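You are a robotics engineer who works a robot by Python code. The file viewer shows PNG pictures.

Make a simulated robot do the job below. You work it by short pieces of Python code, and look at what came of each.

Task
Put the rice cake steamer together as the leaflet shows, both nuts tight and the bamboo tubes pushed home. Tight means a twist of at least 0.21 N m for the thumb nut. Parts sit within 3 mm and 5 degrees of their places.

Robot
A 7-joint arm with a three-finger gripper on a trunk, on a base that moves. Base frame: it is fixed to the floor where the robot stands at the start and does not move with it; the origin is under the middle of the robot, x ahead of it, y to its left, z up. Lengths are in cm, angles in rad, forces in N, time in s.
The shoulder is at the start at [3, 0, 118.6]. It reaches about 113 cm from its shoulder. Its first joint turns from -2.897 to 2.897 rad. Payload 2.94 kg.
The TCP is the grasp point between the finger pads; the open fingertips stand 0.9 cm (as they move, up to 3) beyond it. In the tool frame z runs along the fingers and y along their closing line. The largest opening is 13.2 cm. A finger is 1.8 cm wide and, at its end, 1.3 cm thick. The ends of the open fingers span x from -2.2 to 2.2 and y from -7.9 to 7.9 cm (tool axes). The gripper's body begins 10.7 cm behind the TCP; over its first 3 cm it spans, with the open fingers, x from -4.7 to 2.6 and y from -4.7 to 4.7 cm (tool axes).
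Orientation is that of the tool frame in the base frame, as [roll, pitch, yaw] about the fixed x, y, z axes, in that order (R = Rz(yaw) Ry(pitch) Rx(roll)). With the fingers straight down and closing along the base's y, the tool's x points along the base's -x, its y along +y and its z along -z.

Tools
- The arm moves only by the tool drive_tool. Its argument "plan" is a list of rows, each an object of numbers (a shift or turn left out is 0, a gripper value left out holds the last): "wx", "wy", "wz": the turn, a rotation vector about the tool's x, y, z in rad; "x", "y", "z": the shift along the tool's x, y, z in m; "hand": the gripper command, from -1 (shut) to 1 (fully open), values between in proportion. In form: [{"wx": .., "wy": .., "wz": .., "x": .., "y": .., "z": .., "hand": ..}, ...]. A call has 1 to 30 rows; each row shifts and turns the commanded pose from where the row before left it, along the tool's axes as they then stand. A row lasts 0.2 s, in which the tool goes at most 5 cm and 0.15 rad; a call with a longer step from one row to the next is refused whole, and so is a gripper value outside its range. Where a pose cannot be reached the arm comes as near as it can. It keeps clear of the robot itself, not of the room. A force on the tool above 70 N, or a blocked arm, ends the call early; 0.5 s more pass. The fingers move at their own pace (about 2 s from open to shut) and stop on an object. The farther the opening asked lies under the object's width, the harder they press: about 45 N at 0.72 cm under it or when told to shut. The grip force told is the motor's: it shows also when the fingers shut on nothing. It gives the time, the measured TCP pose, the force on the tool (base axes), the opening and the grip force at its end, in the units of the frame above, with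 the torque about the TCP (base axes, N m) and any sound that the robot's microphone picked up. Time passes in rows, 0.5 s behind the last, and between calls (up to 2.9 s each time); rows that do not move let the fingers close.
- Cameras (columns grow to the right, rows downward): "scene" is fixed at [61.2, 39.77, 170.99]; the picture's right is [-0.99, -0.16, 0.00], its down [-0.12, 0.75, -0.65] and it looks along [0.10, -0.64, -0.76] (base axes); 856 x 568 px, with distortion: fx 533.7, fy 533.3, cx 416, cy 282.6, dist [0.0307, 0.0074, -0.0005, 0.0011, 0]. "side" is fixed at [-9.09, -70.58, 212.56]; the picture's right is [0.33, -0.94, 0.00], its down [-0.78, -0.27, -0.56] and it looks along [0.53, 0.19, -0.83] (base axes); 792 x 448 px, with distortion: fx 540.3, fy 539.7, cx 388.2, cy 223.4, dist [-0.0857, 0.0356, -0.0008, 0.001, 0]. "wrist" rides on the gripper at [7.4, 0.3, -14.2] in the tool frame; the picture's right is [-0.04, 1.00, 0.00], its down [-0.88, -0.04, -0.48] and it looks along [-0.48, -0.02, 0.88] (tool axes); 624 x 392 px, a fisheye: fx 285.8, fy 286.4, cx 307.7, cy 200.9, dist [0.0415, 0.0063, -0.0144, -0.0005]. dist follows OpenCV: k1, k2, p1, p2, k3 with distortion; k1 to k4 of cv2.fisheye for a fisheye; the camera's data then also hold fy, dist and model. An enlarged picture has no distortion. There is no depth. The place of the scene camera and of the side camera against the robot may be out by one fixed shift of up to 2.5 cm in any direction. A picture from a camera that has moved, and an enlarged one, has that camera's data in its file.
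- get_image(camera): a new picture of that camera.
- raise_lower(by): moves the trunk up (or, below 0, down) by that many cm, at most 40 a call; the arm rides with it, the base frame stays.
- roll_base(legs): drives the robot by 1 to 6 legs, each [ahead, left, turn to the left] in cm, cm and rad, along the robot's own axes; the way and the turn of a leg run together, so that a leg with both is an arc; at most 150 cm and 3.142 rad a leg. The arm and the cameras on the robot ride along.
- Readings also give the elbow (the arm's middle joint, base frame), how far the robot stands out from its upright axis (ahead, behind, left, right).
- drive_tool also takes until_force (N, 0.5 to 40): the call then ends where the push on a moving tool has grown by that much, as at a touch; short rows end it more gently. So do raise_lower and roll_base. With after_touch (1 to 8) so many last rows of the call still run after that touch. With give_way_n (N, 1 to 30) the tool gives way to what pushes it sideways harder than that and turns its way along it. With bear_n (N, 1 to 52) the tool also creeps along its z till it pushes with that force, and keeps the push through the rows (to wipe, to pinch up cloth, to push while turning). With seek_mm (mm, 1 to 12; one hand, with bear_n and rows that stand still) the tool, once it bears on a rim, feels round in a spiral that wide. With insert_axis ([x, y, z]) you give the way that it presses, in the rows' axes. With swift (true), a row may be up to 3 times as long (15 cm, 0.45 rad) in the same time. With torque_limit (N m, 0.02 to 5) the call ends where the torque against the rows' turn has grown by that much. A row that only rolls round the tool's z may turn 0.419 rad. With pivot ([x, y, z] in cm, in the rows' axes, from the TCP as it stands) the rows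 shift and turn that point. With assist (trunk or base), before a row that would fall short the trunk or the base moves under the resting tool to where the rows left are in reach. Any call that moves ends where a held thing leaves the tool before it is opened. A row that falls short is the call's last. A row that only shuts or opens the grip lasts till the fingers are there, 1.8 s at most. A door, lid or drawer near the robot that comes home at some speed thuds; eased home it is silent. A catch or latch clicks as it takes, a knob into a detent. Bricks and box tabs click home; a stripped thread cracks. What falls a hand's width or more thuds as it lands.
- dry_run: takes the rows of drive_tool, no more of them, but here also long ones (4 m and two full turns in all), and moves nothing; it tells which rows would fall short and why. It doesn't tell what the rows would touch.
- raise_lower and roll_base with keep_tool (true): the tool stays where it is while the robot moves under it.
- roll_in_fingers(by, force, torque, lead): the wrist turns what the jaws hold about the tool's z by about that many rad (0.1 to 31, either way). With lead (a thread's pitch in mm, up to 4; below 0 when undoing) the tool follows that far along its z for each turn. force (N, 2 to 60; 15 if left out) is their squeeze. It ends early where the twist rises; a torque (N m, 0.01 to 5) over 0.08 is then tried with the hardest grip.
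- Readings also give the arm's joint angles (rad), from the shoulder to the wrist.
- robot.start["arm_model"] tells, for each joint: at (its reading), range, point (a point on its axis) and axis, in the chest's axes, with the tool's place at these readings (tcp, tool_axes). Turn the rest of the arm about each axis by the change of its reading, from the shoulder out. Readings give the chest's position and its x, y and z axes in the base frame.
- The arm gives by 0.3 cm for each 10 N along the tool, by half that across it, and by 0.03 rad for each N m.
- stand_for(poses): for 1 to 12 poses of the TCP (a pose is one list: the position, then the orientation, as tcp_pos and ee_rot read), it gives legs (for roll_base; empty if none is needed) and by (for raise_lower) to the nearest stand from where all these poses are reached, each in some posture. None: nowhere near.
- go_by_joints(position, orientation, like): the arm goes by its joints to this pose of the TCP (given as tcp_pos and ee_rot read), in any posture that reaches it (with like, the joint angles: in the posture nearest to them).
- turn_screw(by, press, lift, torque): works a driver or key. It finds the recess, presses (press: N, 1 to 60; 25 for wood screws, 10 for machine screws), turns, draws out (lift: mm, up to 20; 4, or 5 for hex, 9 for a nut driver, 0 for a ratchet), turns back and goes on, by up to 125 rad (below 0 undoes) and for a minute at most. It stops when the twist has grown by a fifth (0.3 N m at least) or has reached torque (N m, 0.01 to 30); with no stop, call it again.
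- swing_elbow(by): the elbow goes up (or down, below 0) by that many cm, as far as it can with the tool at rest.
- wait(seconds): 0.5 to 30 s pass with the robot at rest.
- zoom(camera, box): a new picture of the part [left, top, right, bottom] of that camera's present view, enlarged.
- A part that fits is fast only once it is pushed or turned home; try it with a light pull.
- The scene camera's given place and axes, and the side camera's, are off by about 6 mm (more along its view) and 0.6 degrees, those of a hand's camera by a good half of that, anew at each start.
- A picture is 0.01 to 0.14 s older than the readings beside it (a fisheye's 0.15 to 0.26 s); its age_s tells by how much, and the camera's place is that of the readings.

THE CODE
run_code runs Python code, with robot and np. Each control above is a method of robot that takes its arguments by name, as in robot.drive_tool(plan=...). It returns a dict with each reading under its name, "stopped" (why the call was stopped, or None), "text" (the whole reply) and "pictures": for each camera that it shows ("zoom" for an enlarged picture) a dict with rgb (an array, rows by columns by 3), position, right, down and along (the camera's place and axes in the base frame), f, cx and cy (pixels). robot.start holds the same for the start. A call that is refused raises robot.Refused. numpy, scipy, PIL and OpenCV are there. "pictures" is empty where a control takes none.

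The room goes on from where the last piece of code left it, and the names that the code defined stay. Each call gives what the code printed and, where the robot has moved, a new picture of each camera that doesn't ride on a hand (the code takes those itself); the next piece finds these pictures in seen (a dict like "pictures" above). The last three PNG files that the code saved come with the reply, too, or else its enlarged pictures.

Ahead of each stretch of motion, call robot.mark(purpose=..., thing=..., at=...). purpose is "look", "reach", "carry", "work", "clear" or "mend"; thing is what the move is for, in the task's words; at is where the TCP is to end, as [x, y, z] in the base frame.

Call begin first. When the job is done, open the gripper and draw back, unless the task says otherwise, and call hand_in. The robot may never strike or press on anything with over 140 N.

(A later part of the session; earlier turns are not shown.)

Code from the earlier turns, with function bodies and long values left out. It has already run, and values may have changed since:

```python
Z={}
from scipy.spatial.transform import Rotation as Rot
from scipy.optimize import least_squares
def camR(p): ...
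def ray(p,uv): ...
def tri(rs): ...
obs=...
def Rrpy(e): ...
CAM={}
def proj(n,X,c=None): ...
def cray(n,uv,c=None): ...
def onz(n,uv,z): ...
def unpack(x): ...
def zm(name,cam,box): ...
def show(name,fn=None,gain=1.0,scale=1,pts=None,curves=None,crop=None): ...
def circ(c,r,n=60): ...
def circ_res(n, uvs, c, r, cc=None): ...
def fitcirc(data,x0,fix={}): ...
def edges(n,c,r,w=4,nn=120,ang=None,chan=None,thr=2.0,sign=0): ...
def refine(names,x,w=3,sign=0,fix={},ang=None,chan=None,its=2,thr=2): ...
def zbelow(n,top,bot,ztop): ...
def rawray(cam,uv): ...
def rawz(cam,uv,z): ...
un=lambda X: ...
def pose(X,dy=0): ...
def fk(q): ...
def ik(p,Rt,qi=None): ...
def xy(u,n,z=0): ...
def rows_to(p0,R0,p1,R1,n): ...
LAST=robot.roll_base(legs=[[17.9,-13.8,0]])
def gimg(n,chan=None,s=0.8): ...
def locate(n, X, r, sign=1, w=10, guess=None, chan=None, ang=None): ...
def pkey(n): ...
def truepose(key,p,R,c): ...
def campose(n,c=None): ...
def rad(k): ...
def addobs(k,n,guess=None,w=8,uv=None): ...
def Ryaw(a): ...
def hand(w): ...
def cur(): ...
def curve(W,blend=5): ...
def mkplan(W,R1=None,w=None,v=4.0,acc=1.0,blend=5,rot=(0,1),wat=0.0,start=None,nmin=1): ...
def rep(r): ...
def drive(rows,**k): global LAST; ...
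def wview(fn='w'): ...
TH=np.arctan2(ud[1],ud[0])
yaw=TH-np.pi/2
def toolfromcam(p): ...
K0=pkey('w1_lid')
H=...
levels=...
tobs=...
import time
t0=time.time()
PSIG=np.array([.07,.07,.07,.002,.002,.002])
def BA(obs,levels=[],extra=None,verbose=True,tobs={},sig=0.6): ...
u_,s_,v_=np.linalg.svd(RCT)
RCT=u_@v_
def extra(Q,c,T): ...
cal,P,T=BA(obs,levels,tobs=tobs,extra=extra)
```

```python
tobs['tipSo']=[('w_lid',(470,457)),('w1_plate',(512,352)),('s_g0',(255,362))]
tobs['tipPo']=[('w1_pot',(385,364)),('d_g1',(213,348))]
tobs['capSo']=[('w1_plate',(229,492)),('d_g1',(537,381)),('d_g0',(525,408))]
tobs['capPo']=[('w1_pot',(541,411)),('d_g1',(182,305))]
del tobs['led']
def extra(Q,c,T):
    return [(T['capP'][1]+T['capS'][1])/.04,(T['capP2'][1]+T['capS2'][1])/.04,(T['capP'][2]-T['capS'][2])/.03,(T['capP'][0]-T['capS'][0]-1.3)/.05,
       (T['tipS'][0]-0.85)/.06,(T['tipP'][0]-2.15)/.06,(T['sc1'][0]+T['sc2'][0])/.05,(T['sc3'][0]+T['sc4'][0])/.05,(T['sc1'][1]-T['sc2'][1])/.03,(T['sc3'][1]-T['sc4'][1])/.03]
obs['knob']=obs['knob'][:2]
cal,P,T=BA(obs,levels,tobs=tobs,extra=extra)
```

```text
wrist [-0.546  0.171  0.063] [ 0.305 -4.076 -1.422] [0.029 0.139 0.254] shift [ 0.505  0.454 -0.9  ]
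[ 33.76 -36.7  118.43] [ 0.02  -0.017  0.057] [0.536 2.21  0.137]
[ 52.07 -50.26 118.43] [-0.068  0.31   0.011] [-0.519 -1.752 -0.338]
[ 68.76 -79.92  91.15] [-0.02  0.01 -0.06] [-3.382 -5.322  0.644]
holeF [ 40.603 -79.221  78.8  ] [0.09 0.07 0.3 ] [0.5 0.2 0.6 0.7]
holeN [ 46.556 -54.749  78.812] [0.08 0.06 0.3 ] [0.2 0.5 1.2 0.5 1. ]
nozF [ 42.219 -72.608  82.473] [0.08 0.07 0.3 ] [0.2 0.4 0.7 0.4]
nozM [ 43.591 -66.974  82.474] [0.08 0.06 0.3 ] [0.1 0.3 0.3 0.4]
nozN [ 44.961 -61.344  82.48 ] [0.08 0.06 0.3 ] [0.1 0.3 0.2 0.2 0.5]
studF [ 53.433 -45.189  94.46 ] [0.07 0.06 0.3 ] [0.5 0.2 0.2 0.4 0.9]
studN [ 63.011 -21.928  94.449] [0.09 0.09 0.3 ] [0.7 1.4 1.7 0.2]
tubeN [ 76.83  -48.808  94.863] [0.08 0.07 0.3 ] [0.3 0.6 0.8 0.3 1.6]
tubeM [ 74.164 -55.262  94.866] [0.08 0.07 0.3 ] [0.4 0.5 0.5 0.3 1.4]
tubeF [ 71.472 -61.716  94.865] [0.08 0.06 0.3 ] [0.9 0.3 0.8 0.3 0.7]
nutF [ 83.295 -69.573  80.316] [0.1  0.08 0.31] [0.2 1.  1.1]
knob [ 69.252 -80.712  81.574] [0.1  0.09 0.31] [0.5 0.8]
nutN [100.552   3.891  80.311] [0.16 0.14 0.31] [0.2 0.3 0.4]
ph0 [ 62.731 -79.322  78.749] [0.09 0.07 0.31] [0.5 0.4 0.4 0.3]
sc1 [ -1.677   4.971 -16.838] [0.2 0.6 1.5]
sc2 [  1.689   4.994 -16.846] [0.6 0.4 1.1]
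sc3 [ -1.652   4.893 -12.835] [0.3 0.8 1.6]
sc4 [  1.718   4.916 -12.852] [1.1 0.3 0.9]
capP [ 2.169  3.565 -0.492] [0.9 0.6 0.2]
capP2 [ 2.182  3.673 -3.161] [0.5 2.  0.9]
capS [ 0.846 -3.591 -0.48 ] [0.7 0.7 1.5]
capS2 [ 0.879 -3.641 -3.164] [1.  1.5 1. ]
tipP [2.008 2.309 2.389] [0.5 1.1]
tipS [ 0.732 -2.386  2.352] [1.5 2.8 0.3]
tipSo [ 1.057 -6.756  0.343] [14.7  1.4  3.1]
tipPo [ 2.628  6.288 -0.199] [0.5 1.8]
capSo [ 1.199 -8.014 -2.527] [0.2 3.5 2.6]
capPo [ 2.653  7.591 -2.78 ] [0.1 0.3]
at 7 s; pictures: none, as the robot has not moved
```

```python
r=robot.wait(seconds=0.5); print(r['text'])
p=robot.get_image(camera='wrist')['pictures']['wrist']; print(p['position'],p['right'],p['down'])
R_=Rrpy(r['ee_rot']); print(R_.T@(p['position']-np.array(r['tcp_pos'])),1000*Rot.from_matrix(RCT.T@R_.T@camR(p)).as_rotvec())
print(Z['w2_plate']['position'],Z['w2_tip']['position'],Z['w1_lid']['position'],Z['w1_plate']['position'])
```

```text
clock: 7.2
tcp_pos: [68.79, -79.96, 91.16]
ee_rot: [-3.139, -0.004, 2.748]
contact_force: [0.1, -0.2, 0.2]
mean force: [-0.48, 0.39, -0.27]
wrist_torque: [-0.01, 0.01, -0.01]
grip_width: 4.61
gripper_force: 0.0
joint angles: [0.951, 1.07, 0.173, 0.771, -0.003, 1.121, -0.55]
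elbow: [45.45, -47.58, 132.65]
trunk travel left (down, up): [-25.0, 29.0]
robot x, y, heading: [17.55, -13.99, 0.007]
stands out: [56.8, 29.7, 27.3, 72.8]
chest position: [18.51, -14.21, 118.52]
chest axes: [[1.0, 0.0061, -0.0045], [-0.0061, 1.0, 0.0046], [0.0045, -0.0046, 1.0]]
[ 62.34 -76.88 105.42] [ 0.424  0.906 -0.004] [ 0.799 -0.371  0.473]
[  7.195   0.334 -14.232] [0.094 0.101 0.282]
[ 62.31 -76.84 105.41] [ 62.31 -76.84 105.41] [ 44.56 -50.12 132.57] [ 44.56 -50.12 132.57]
at 7 s; pictures: scene, side
```

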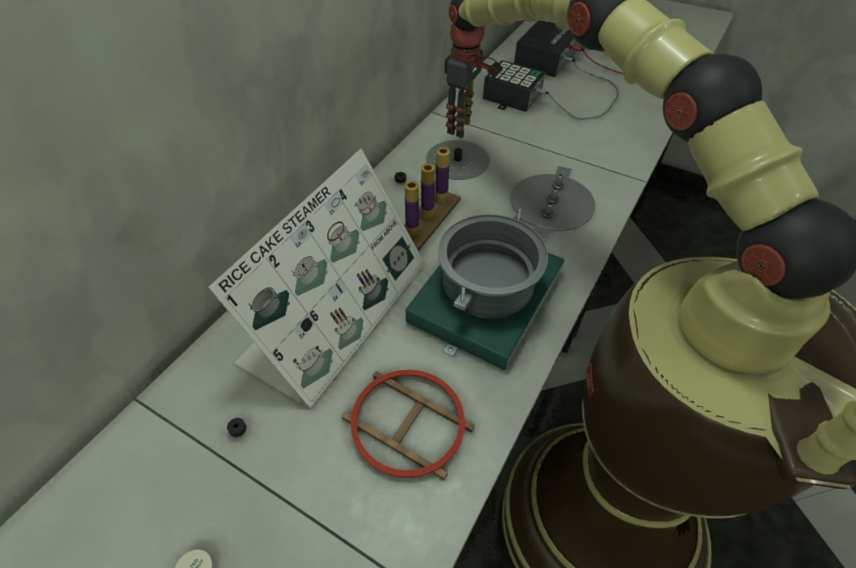

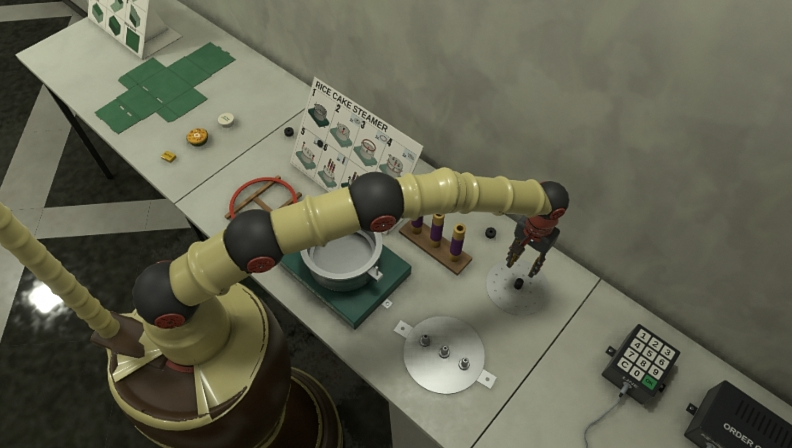

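```python
TCT=np.array([7.38,0.3,-14.2])
old2new={pkey(n):toolfromcam(Z[n]) for n in ['w_lid','w1_lid','w2_plate']}
for n in list(CAM): CAM[n]=(CAM[n][0],old2new[pkey(n)])
K0=pkey('w1_lid'); cal['pose']={}
MOUNT=[]
def sync():
    global NOW
    p=robot.get_image(camera='wrist')['pictures']['wrist']; NOW=toolfromcam(p)
    R_=Rrpy(LAST['ee_rot']); MOUNT.append(np.r_[R_.T@(p['position']-np.array(LAST['tcp_pos'])),1000*Rot.from_matrix(RCT.T@R_.T@camR(p)).as_rotvec()])
    return p
def zm(name,cam,box):
    box=[int(round(b)) for b in box]
    r=robot.zoom(camera=cam, box=box); Z[name]=r['pictures']['zoom']; CAM[name]=(cam,toolfromcam(Z[name]) if cam=='wrist' else NOW); return Z[name]
LAST=r; sync(); print(NOW)
tobs['tipSo']=tobs['tipSo'][1:]
cal,P,T=BA(obs,levels,tobs=tobs,extra=extra)
print(np.linalg.norm(P['studF']-P['studN']),np.linalg.norm(P['holeF']-P['holeN']))
```

```text
(array([ 68.974, -79.997,  91.191]), array([[-0.923,  0.384, -0.005],
       [ 0.384,  0.923, -0.001],
       [ 0.004, -0.002, -1.   ]]))
wrist [-0.494  0.181  0.203] [-1.074 -4.571 -1.354] [0.028 0.144 0.264] shift [ 0.688  0.485 -0.958]
[ 33.8  -36.7  118.45] [ 0.004 -0.019  0.008] [-0.292  1.324 -0.14 ]
[ 51.89 -50.31 118.34] [0.06  0.248 0.062] [ 0.473  1.536 -0.937]
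[ 68.94 -79.96  91.18] [-0.007  0.013 -0.035] [-3.053 -3.912  0.257]
holeF [ 40.733 -79.203  78.756] [0.08 0.07 0.31] [0.6 0.3 0.5 0.7]
holeN [ 46.703 -54.744  78.769] [0.08 0.06 0.31] [0.2 0.6 1.1 0.5 0.9]
nozF [ 42.352 -72.593  82.422] [0.07 0.07 0.31] [0.3 0.5 0.8 0.4]
nozM [ 43.728 -66.962  82.424] [0.07 0.06 0.31] [0.1 0.4 0.4 0.5]
nozN [ 45.102 -61.335  82.429] [0.07 0.06 0.31] [0.1 0.4 0.1 0.2 0.6]
studF [ 53.565 -45.192  94.399] [0.07 0.06 0.31] [0.6 0.5 0.5 0.5 2. ]
studN [ 63.145 -21.957  94.39 ] [0.09 0.09 0.31] [0.7 1.1 2.  0.3]
tubeN [ 76.932 -48.828  94.826] [0.08 0.07 0.31] [0.3 0.6 1.  0.1 1.4]
tubeM [ 74.265 -55.274  94.83 ] [0.07 0.07 0.31] [0.3 0.4 0.7 0.1 1. ]
tubeF [ 71.587 -61.725  94.83 ] [0.07 0.06 0.31] [0.5 0.3 0.8 0.2 0.6]
nutF [ 83.382 -69.585  80.305] [0.09 0.08 0.32] [0.2 0.4 1.6]
knob [ 69.351 -80.71   81.553] [0.09 0.09 0.32] [0.6 1. ]
nutN [100.662   3.796  80.303] [0.16 0.14 0.32] [0.2 0.2 0.4]
ph0 [ 62.846 -79.32   78.675] [0.08 0.07 0.32] [0.4 0.4 0.3 0.3]
sc1 [ -1.687   4.637 -16.562] [0.  0.5 1.4]
sc2 [  1.692   4.661 -16.562] [0.5 0.5 1. ]
sc3 [ -1.677   4.587 -12.56 ] [0.3 0.7 1.6]
sc4 [  1.706   4.61  -12.565] [0.9 0.1 0.7]
capP [ 2.272  3.556 -0.399] [1.  0.8 0.3]
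capP2 [ 2.292  3.663 -3.064] [0.4 1.6 0.9]
capS [ 0.953 -3.586 -0.392] [0.5 0.5 1. ]
capS2 [ 0.996 -3.626 -3.079] [0.8 0.8 0.6]
tipP [2.095 2.307 2.502] [0.5 1.1]
tipS [ 0.826 -2.381  2.442] [1.2 3.1 0.2]
tipSo [ 0.847 -6.618  0.25 ] [0.2 0.9]
tipPo [ 2.299  6.44  -0.045] [0.5 1.8]
capSo [ 0.914 -7.952 -2.463] [0.1 1.9 1.3]
capPo [ 2.338  7.744 -2.663] [0. 0.]
25.132242413182748 25.177065742086533
at 7 s; pictures: none, as the robot has not moved
```

```python
print(refine(['w2_plate'],[69.3,-80.7,78.72,8.75],w=5,fix={2:78.72},ang=np.arange(70,250,3),its=3))
Q=np.array([P[k] for k in obs if k.startswith('ph')]); rr=np.linalg.norm(Q[:,:2]-P['knob'][:2],axis=1); Qo=Q[rr>5]
s=least_squares(lambda x:np.linalg.norm(Qo[:,:2]-x[:2],axis=1)-x[2],[69,-80,6.5]); print(s.x,s.fun)
PLC=s.x[:2]
def cur():
    p,R=NOW; return p.copy(),R.copy()
def drive(rows,**k):
    global LAST
    LAST=robot.drive_tool(plan=rows,**k); rep(LAST); sync(); print('pose',NOW[0],'tilt',NOW[1][:2,2].round(4),'yaw',round(float(np.arctan2(-NOW[1][1,0],-NOW[1][0,0])),4)); return LAST
tgt=np.array([PLC[0],PLC[1],82.3])
rows=mkplan([[PLC[0],PLC[1],86],tgt],Ryaw(yaw),w=3.6,v=2.5,acc=0.7,blend=3)
print(len(rows),mkplan.last.round(2).tolist())
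robot.mark(purpose='reach',thing='perforated plate',at=[float(PLC[0]),float(PLC[1]),81.6])
drive(rows)
zm('w3_tip','wrist',[235,95,415,245]); show('w3_tip',gain=1.6)
zm('s_tip3','scene',[420,125,500,178]); show('s_tip3',gain=1.8)
zm('d_tip3','side',[480,258,560,303]); show('d_tip3',gain=1.6)
```

```text
(array([ 69.284, -80.783,  78.72 ,   8.776]), np.float64(0.24), [60])
[ 69.308 -80.776   6.609] [ 0.016  0.004 -0.015 -0.005 -0.009 -0.002  0.011]
7 [[69.0, -80.06, 90.79], [69.07, -80.22, 89.72], [69.18, -80.47, 87.97], [69.27, -80.69, 85.56], [69.3, -80.77, 83.79], [69.31, -80.78, 82.71], [69.31, -80.78, 82.3]]
{'clock': 9.0, 'tcp_pos': [69.11, -81.07, 82.36], 'ee_rot': [-3.139, 0.002, 2.756], 'contact_force': [-0.8, -0.2, 0.3], 'wrist_torque': [0.02, -0.02, -0.01], 'grip_width': 3.58, 'gripper_force': 0.0, 'stopped': None}
joint angles: [0.956, 1.227, 0.169, 0.674, 0.0, 1.061, -0.565] | joints allow a turn about the tool's z of: [3.491, -2.443]
pose [ 69.186 -81.134  82.309] tilt [ 0.001 -0.004] yaw -0.3838
at 9 s; pictures: scene, side, w3_tip.png, s_tip3.png, d_tip3.png
```

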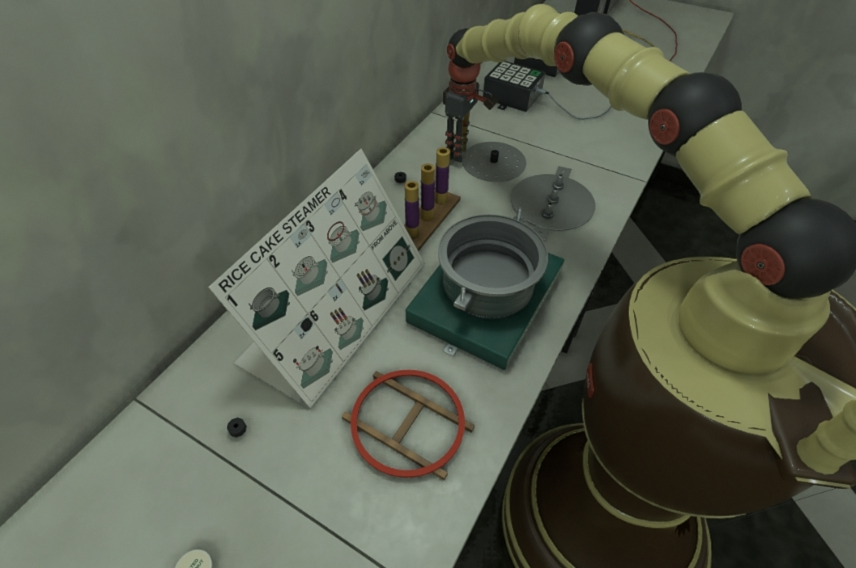

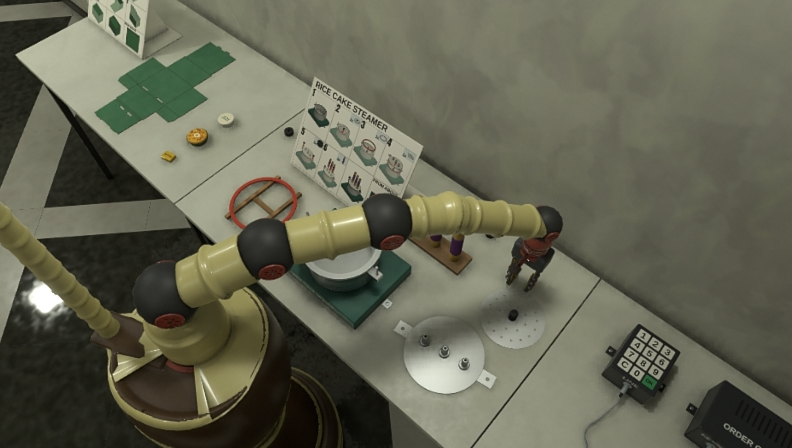

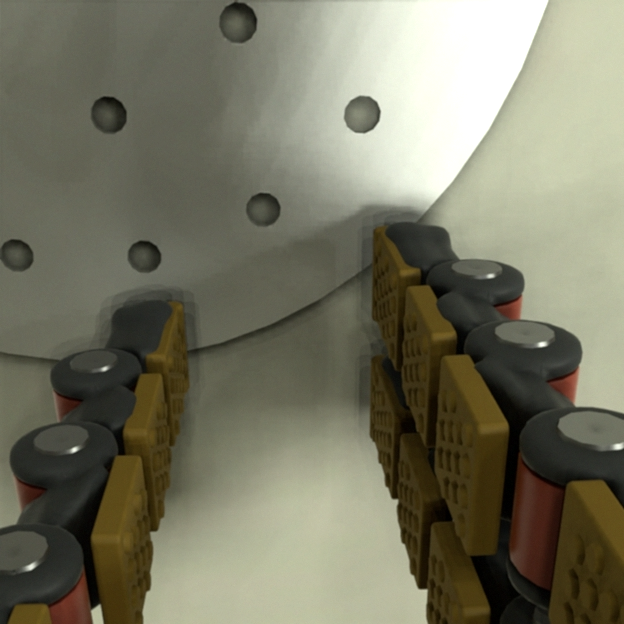

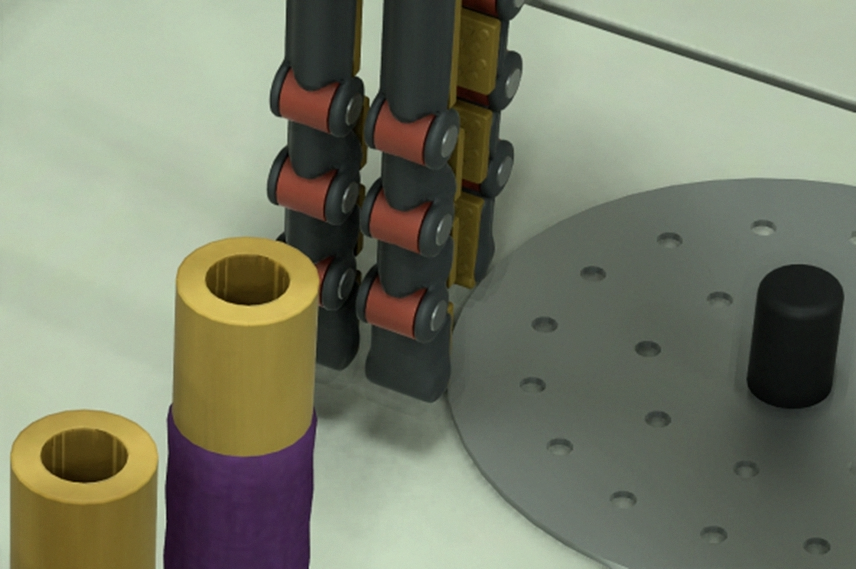

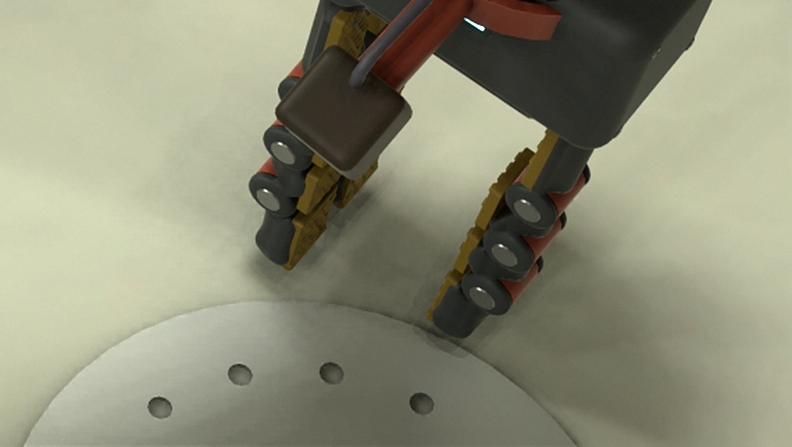

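```python
print(LAST['text'])
wview('w')
zm('s_pl3','scene',[450,130,600,230]); show('s_pl3',gain=1.6,pts=[P[k] for k in ['holeF','holeN','nozF','nozM','nozN','studF']])
zm('d_pl3','side',[420,275,580,400]); show('d_pl3',gain=1.3,pts=[P[k] for k in ['holeF','nozF','nozM','nozN']])
g=rawz('side',(513,320),78.7); print(g)
x=refine(['s_pl3','d_pl3'],[g[0],g[1],78.72,8.77],w=14,fix={2:78.72,3:8.77},its=3,chan=[-1,0,2]); print(x)
for n in ['s_pl3','d_pl3','w3_tip']: print(n,refine([n],x[0],w=4,fix={2:78.72,3:8.77},its=3,chan=[-1,0,2],thr=1))
```

```text
clock: 9.0
tcp_pos: [69.11, -81.07, 82.36]
ee_rot: [-3.139, 0.002, 2.756]
contact_force: [-0.8, -0.2, 0.3]
wrist_torque: [0.02, -0.02, -0.01]
grip_width: 3.58
gripper_force: 0.0
joint angles: [0.956, 1.227, 0.169, 0.674, 0.0, 1.061, -0.565]
elbow: [46.34, -49.1, 125.97]
joints allow a turn about the tool's z of: [3.491, -2.443]
trunk travel left (down, up): [-25.0, 29.0]
robot x, y, heading: [17.55, -13.99, 0.007]
stands out: [56.9, 29.7, 27.3, 73.9]
chest position: [18.52, -14.23, 118.53]
chest axes: [[1.0, 0.0061, -0.0046], [-0.0061, 1.0, 0.0048], [0.0046, -0.0048, 1.0]]
[ 58.732 -81.788  78.7  ]
(array([ 59.409, -81.311,  78.72 ,   8.77 ]), np.float64(2.18), [118, 115])
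s_pl3 (array([ 59.433, -81.171,  78.72 ,   8.77 ]), np.float64(1.24), [117])
d_pl3 (array([ 59.348, -81.422,  78.72 ,   8.77 ]), np.float64(0.24), [118])
w3_tip (array([ 59.388, -81.407,  78.72 ,   8.77 ]), np.float64(1.49), [8])
at 9 s; pictures: w.png, s_pl3.png, d_pl3.png
```

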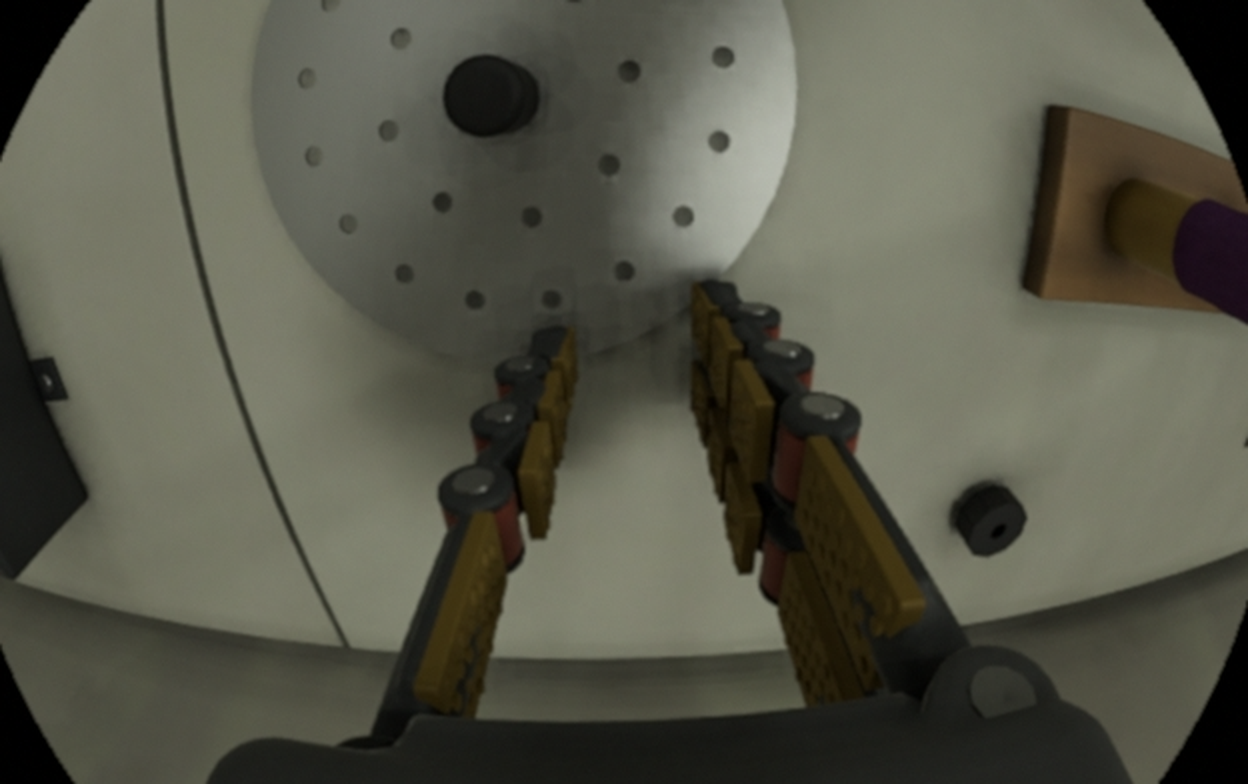

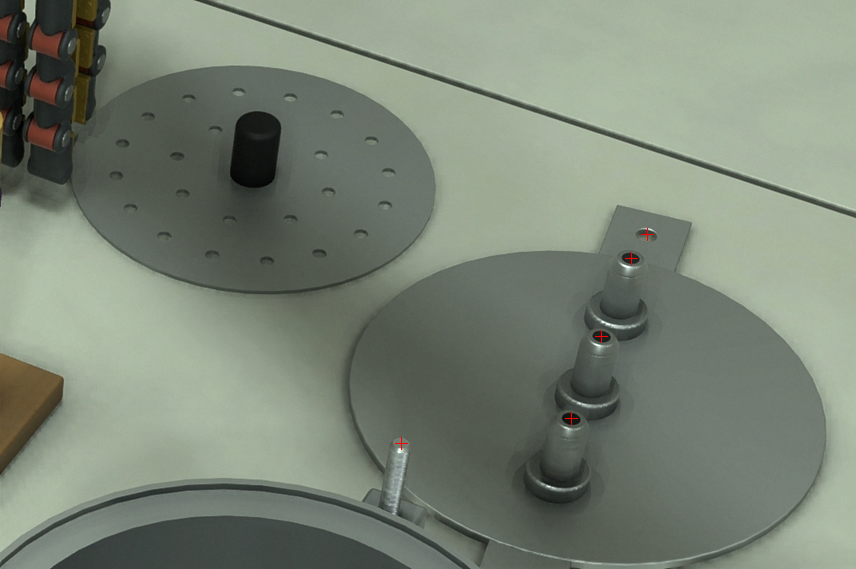

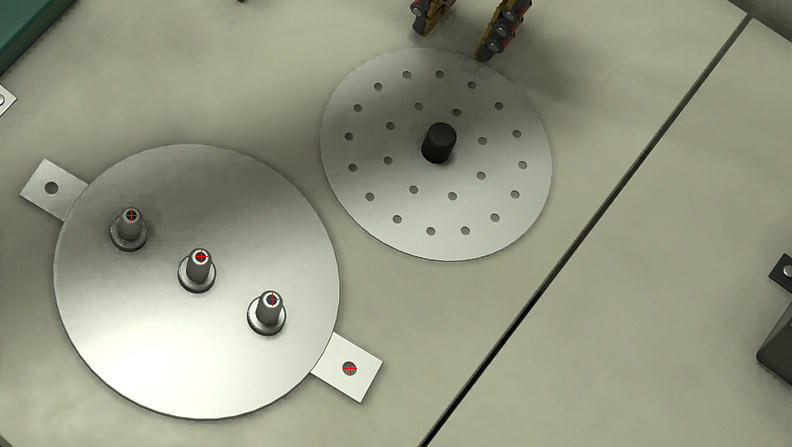

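```python
def tri2(L): 
    X,e=tri([cray(n,u) for n,u in L]); return X,np.round(e,2)
def handcheck(cp,cs,pose):
    a,e1=tri2(cp); b,e2=tri2(cs); p,R=pose
    print('capP',R.T@(a-p),e1,'capS',R.T@(b-p),e2,'mid world',(a+b)/2-R@np.array([1.6,0,-0.4])-p)
handcheck([('s_tip2',(459,313)),('d_tip2',(173,201))],[('s_tip2',(548,148)),('d_tip2',(429,327))],CAM['s_tip2'][1])
handcheck([('s_tip3',(438,315)),('d_tip3',(267,194))],[('s_tip3',(505,168)),('d_tip3',(481,296))],NOW)
zm('w3_pl','wrist',[120,0,400,190]); show('w3_pl',gain=1.3)
print(refine(['w3_pl'],[59.37,-81.4,78.72,8.77],w=4,fix={2:78.72},its=3,thr=1))
zm('w3_nut','wrist',[465,230,525,290]); show('w3_nut',gain=1.6,pts=[P['nutF']])
print(np.array(MOUNT))
```

```text
capP [ 2.301  3.578 -0.365] [0.02 0.02] capS [ 0.959 -3.563 -0.355] [0. 0.] mid world [-0.025  0.018 -0.04 ]
capP [ 2.255  3.293 -0.578] [0.04 0.04] capS [ 0.979 -2.908 -0.591] [0.01 0.01] mid world [0.056 0.186 0.184]
(array([ 59.339, -81.372,  78.72 ,   8.777]), np.float64(1.85), [23])
[[  7.195   0.334 -14.232   0.094   0.101   0.282]
 [  7.292   0.262 -14.145  -0.405   0.474  -1.754]]
at 9 s; pictures: w3_pl.png, w3_nut.png
```

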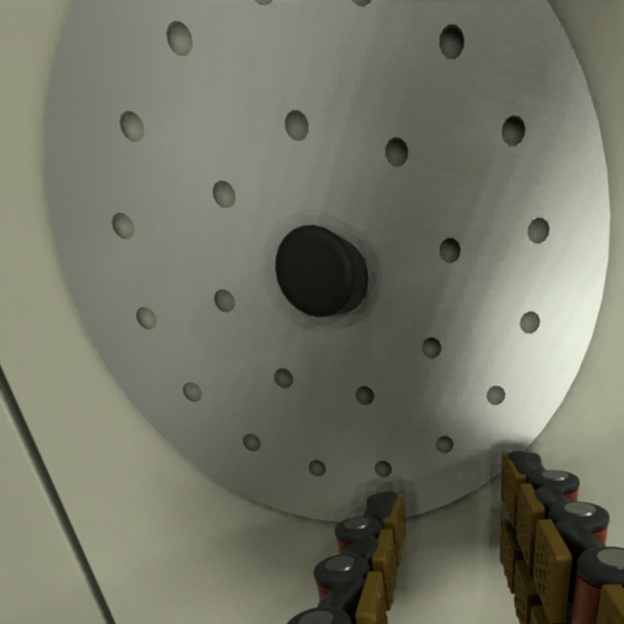

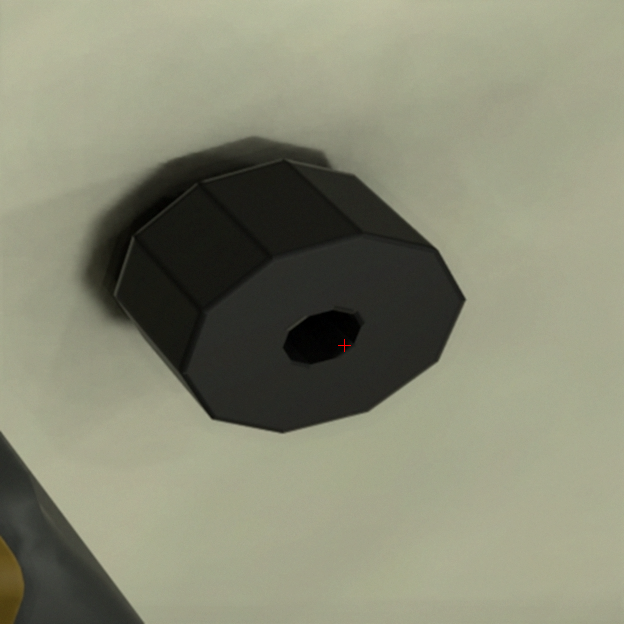

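```python
CMD=(np.array([69.27,-80.95,82.38]),Ryaw(-0.388))
def cur(): return CMD[0].copy(),CMD[1].copy()
def yawof(R): return float(np.arctan2(-R[1,0],-R[0,0]))
def integ(rows,st):
    p,R=st[0].copy(),st[1].copy()
    for r in rows:
        p=p+R@np.array([r.get(k,0) for k in 'xyz'])*100; R=R@Rot.from_rotvec([r.get('w'+k,0) for k in 'xyz']).as_matrix()
    return p,R
def meas():
    p=(NOW[0]+np.array(LAST['tcp_pos']))/2; R=Rot.from_matrix([NOW[1],Rrpy(LAST['ee_rot'])]).mean().as_matrix(); return p,R
LOG=[]
def drive(rows,gain=0.35,**k):
    global LAST,CMD
    LAST=robot.drive_tool(plan=rows,**k); rep(LAST); sync()
    c=integ(rows,CMD); m=meas(); ew=Rot.from_matrix(m[1]@c[1].T).as_rotvec()
    print('meas',m[0],'yaw',round(yawof(m[1]),4),'tilt',m[1][:2,2].round(4),'| meas-cmd',m[0]-c[0],(ew*1000).round(1))
    LOG.append((rows,k,c,m))
    g=1.0 if (LAST['stopped'] or k) else gain
    CMD=(c[0]+g*(m[0]-c[0]),Rot.from_rotvec(g*ew).as_matrix()@c[1]); return LAST
U=np.array([np.cos(TH),np.sin(TH),0]); N=np.array([np.sin(TH),-np.cos(TH),0]); UP=np.array([0,0,1.0])
PLC=np.array([59.35,-81.39,81.55])
rows=mkplan([PLC+5.8*N+0.7*UP,PLC],Ryaw(yaw),v=2.0,acc=0.7,blend=2.0)
print(len(rows),[un(p-PLC).round(1).tolist() for p in mkplan.last])
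robot.mark(purpose='mend',thing='perforated plate',at=PLC.tolist())
drive(rows)
zm('w4_tip','wrist',[235,95,415,245]); show('w4_tip',gain=1.6)
zm('s_tip4','scene',[455,130,535,183]); show('s_tip4',gain=1.8)
zm('d_tip4','side',[475,285,555,330]); show('d_tip4',gain=1.6)
```

```text
9 [[3.9, 8.8, 0.8], [3.1, 8.2, 0.8], [1.9, 7.3, 0.8], [0.7, 6.1, 0.7], [0.1, 4.5, 0.5], [-0.0, 2.8, 0.3], [-0.0, 1.3, 0.2], [0.0, 0.4, 0.0], [0.0, 0.0, 0.0]]
{'clock': 11.2, 'tcp_pos': [59.21, -81.33, 81.59], 'ee_rot': [-3.14, 0.004, 2.75], 'contact_force': [-0.4, 0.0, 0.2], 'wrist_torque': [0.02, 0.0, -0.01], 'grip_width': 3.58, 'gripper_force': 0.0, 'stopped': None}
joint angles: [1.065, 1.04, 0.302, 0.892, 0.002, 0.899, -0.667] | joints allow a turn about the tool's z of: [3.665, -2.269]
meas [ 59.198 -81.41   81.535] yaw -0.3923 tilt [ 0.002 -0.003] | meas-cmd [-0.152 -0.02  -0.015] [-2.8 -2.4 -1.1]
at 11 s; pictures: scene, side, w4_tip.png, s_tip4.png, d_tip4.png
```

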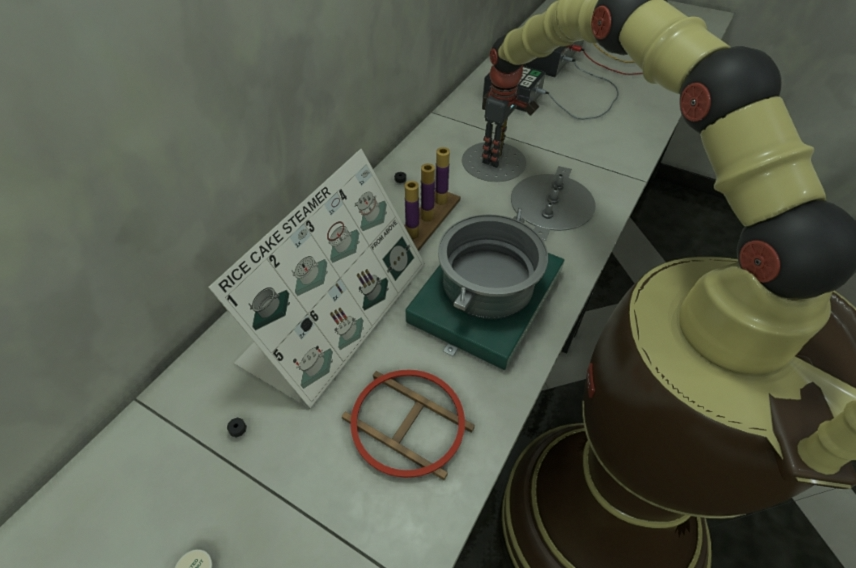

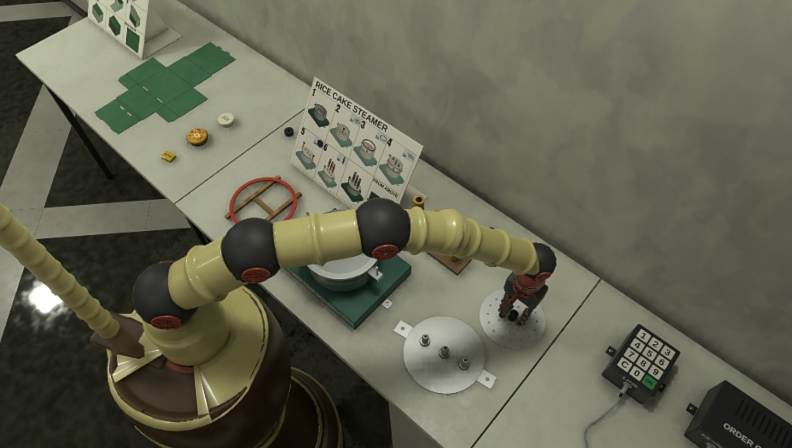

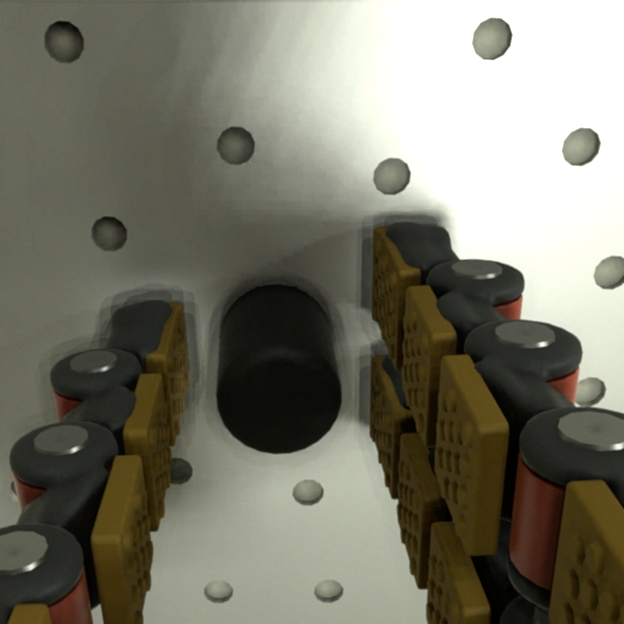

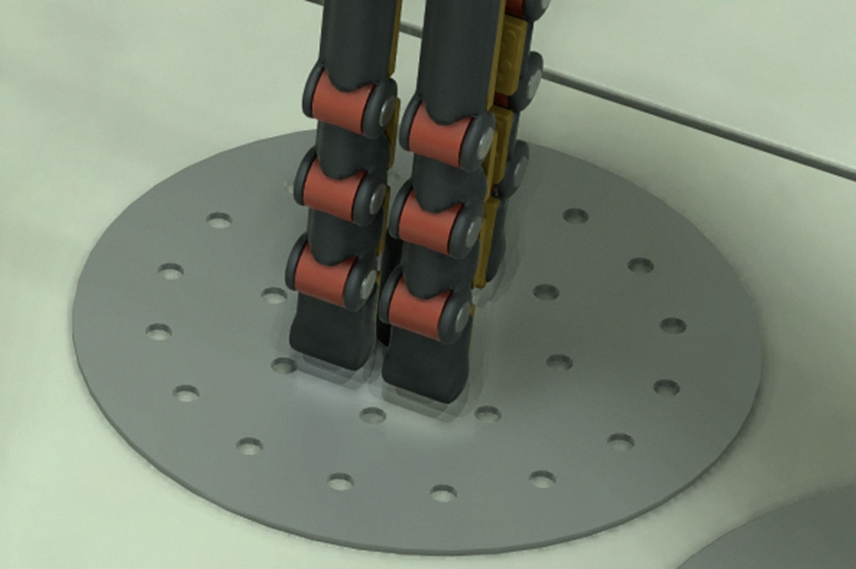

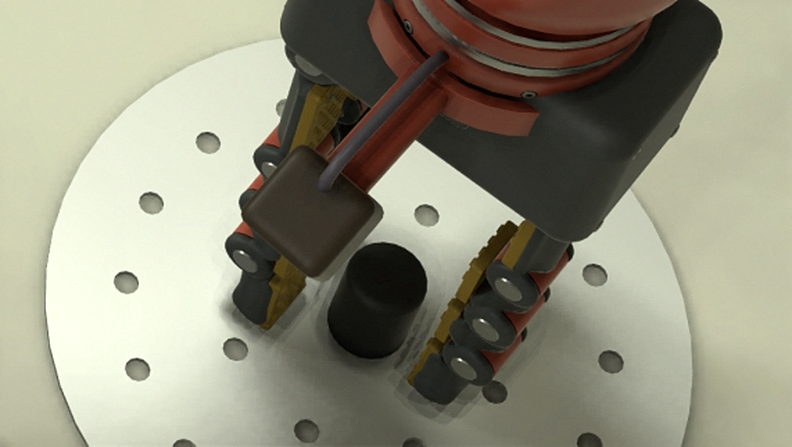

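```python
robot.mark(purpose='reach',thing='perforated plate',at=PLC.tolist())
drive([{'hand':hand(1.5)}])
zm('w5_tip','wrist',[235,95,415,245]); show('w5_tip',gain=1.6)
zm('w5_pl','wrist',[165,25,475,300]); 
zm('s_tip5','scene',[455,130,535,183]); show('s_tip5',gain=1.8)
zm('d_tip5','side',[470,280,560,355])
for n in ['w5_pl','s_tip5','d_tip5']:
    x=refine([n],[59.3,-81.4,78.72,8.77],w=6,fix={2:78.72,3:8.77},its=3,thr=1,chan=[-1,0,2]); print(n,x,NOW[1].T@(x[0][:3]-NOW[0]))
show('w5_pl',gain=1.2,curves=[circ([59.3,-81.4,78.72],8.77)])
```

```text
{'clock': 12.9, 'tcp_pos': [59.19, -81.31, 81.57], 'ee_rot': [3.141, -0.001, 2.75], 'contact_force': [-0.8, -0.1, 0.1], 'wrist_torque': [-0.02, -0.04, -0.02], 'grip_width': 2.11, 'gripper_force': 26.3, 'stopped': None}
mean force: [0.13, 0.24, 0.27] | joint angles: [1.065, 1.044, 0.3, 0.888, 0.002, 0.902, -0.667] | joints allow a turn about the tool's z of: [3.665, -2.269]
meas [ 59.17  -81.321  81.509] yaw -0.3915 tilt [0.    0.002] | meas-cmd [-0.126  0.076 -0.036] [2.9 0.7 0.2]
w5_pl (array([ 59.281, -81.401,  78.72 ,   8.77 ]), np.float64(1.77), [104]) [-0.147 -0.022  2.728]
s_tip5 (array([ 59.475, -81.179,  78.72 ,   8.77 ]), np.float64(2.34), [92]) [-0.242  0.256  2.728]
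d_tip5 (array([ 59.374, -81.407,  78.72 ,   8.77 ]), np.float64(1.51), [113]) [-0.235  0.007  2.728]
at 13 s; pictures: scene, side, w5_tip.png, s_tip5.png, w5_pl.png
```

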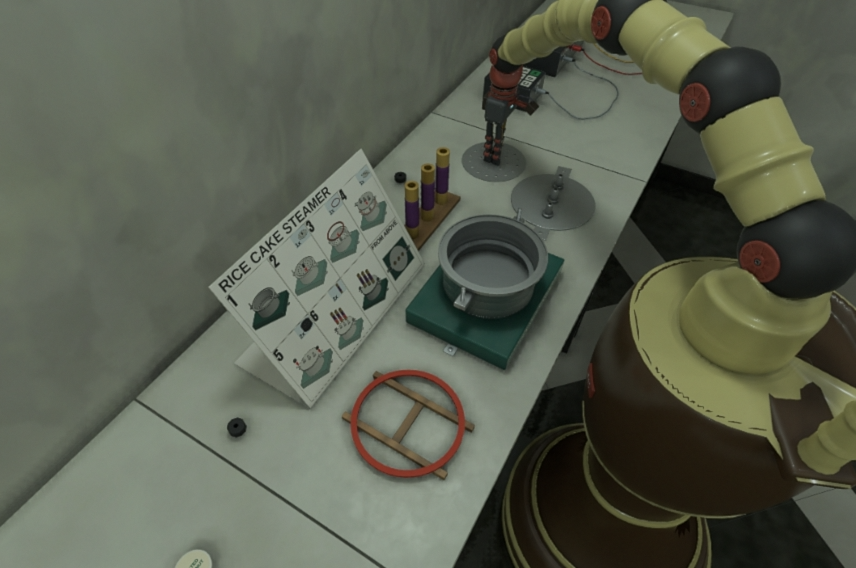

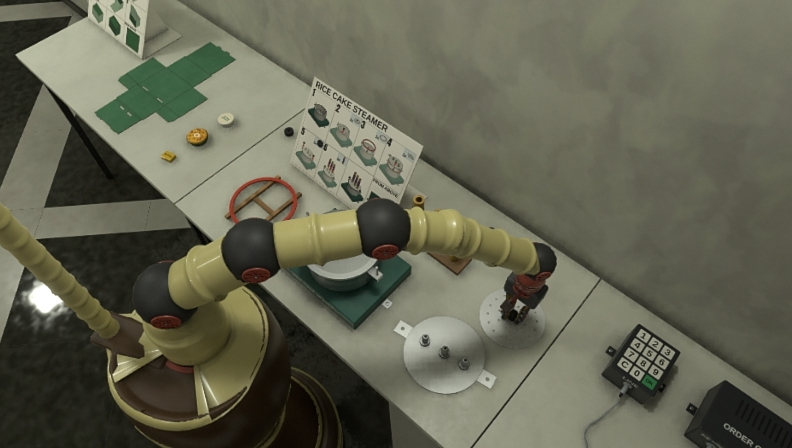

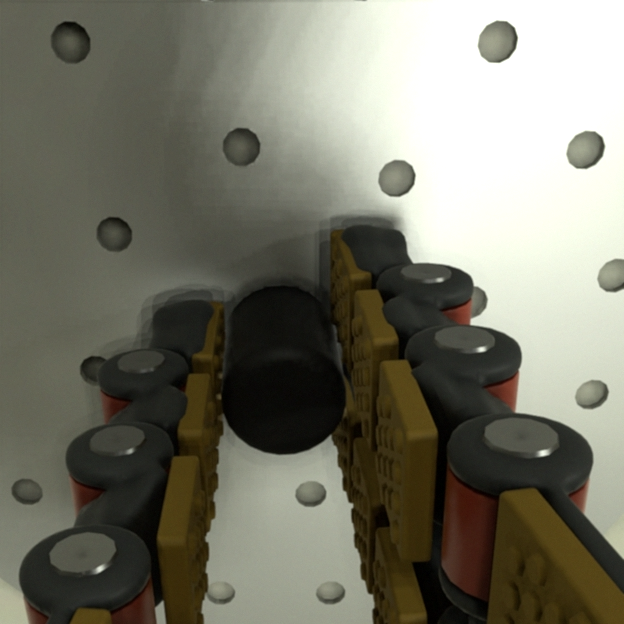

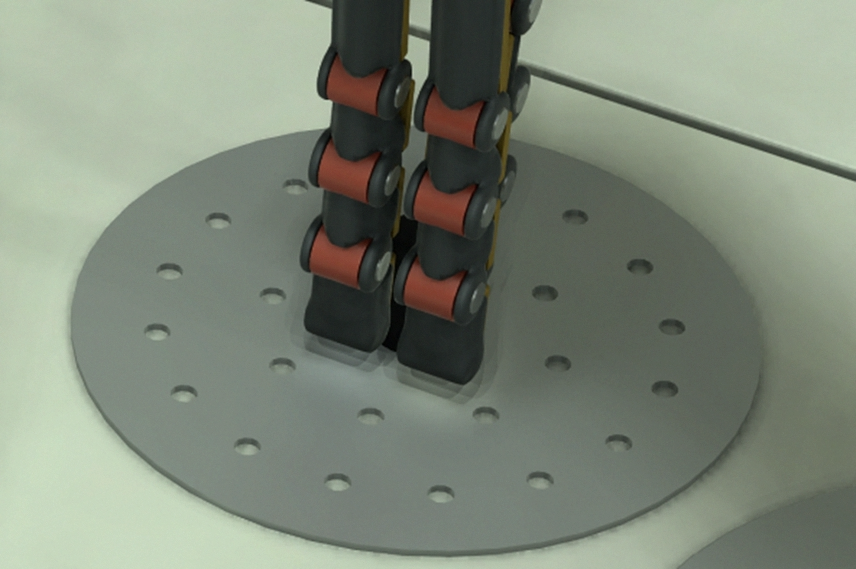

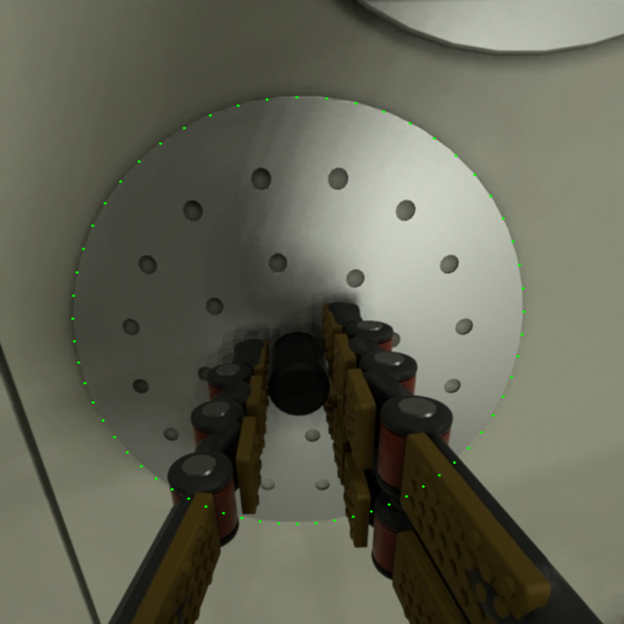

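```python
PC=((P['studF']+P['studN'])/2)[:2]; ZS=P['studF'][2]-1.9
off=Ryaw(yaw)@np.array([-0.15,-0.02,0])
tgt=np.array([PC[0],PC[1],96.4])-off
p0=CMD[0]
rows=mkplan([[p0[0]-0.3,p0[1]+0.5,92],[57.3,-70,101],[tgt[0]-0.2,tgt[1]-1,101],tgt],Ryaw(yaw),v=4.0,acc=0.9,blend=[6,8,5])
print(len(rows),mkplan.last.round(1).tolist())
robot.mark(purpose='carry',thing='perforated plate',at=[float(tgt[0]),float(tgt[1]),90.0])
drive(rows)
zm('w6','wrist',[110,0,520,330]); show('w6',gain=1.2,curves=[circ([*PC,ZS+.3],10.72)],pts=[P['studF'],P['studN']])
zm('s6','scene',[420,185,570,315]); show('s6',gain=1.6,curves=[circ([*PC,ZS+.3],10.72)])
zm('d6','side',[280,195,420,300]); show('d6',gain=1.3,curves=[circ([*PC,ZS+.3],10.72)])
```

```text
20 [[59.2, -81.3, 82.1], [59.2, -81.3, 83.5], [59.1, -81.2, 85.8], [59.0, -80.7, 88.9], [58.7, -79.2, 92.5], [58.3, -76.6, 95.5], [57.9, -73.5, 97.9], [57.6, -70.0, 99.6], [57.4, -66.2, 100.7], [57.5, -62.3, 101.0], [57.5, -58.3, 101.0], [57.6, -54.4, 101.0], [57.7, -50.4, 101.0], [57.8, -46.5, 101.0], [57.9, -42.5, 101.0], [57.9, -38.6, 101.0], [58.0, -35.6, 100.0], [58.1, -34.1, 98.2], [58.2, -33.6, 96.9], [58.2, -33.5, 96.4]]
{'clock': 18.1, 'tcp_pos': [58.09, -33.5, 96.2], 'ee_rot': [3.141, -0.001, 2.75], 'contact_force': [0.6, 0.4, -1.5], 'wrist_torque': [-0.01, 0.02, -0.03], 'grip_width': 2.11, 'gripper_force': 27.0, 'stopped': None}
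joint angles: [0.499, 0.007, 0.634, 1.955, 0.0, 0.543, -0.103] | joints allow a turn about the tool's z of: [2.967, -2.793]
meas [ 58.104 -33.528  96.227] yaw -0.3912 tilt [-0.001  0.001] | meas-cmd [-0.12  -0.03  -0.173] [0.5 0.7 0.1]
at 18 s; pictures: scene, side, w6.png, s6.png, d6.png
```

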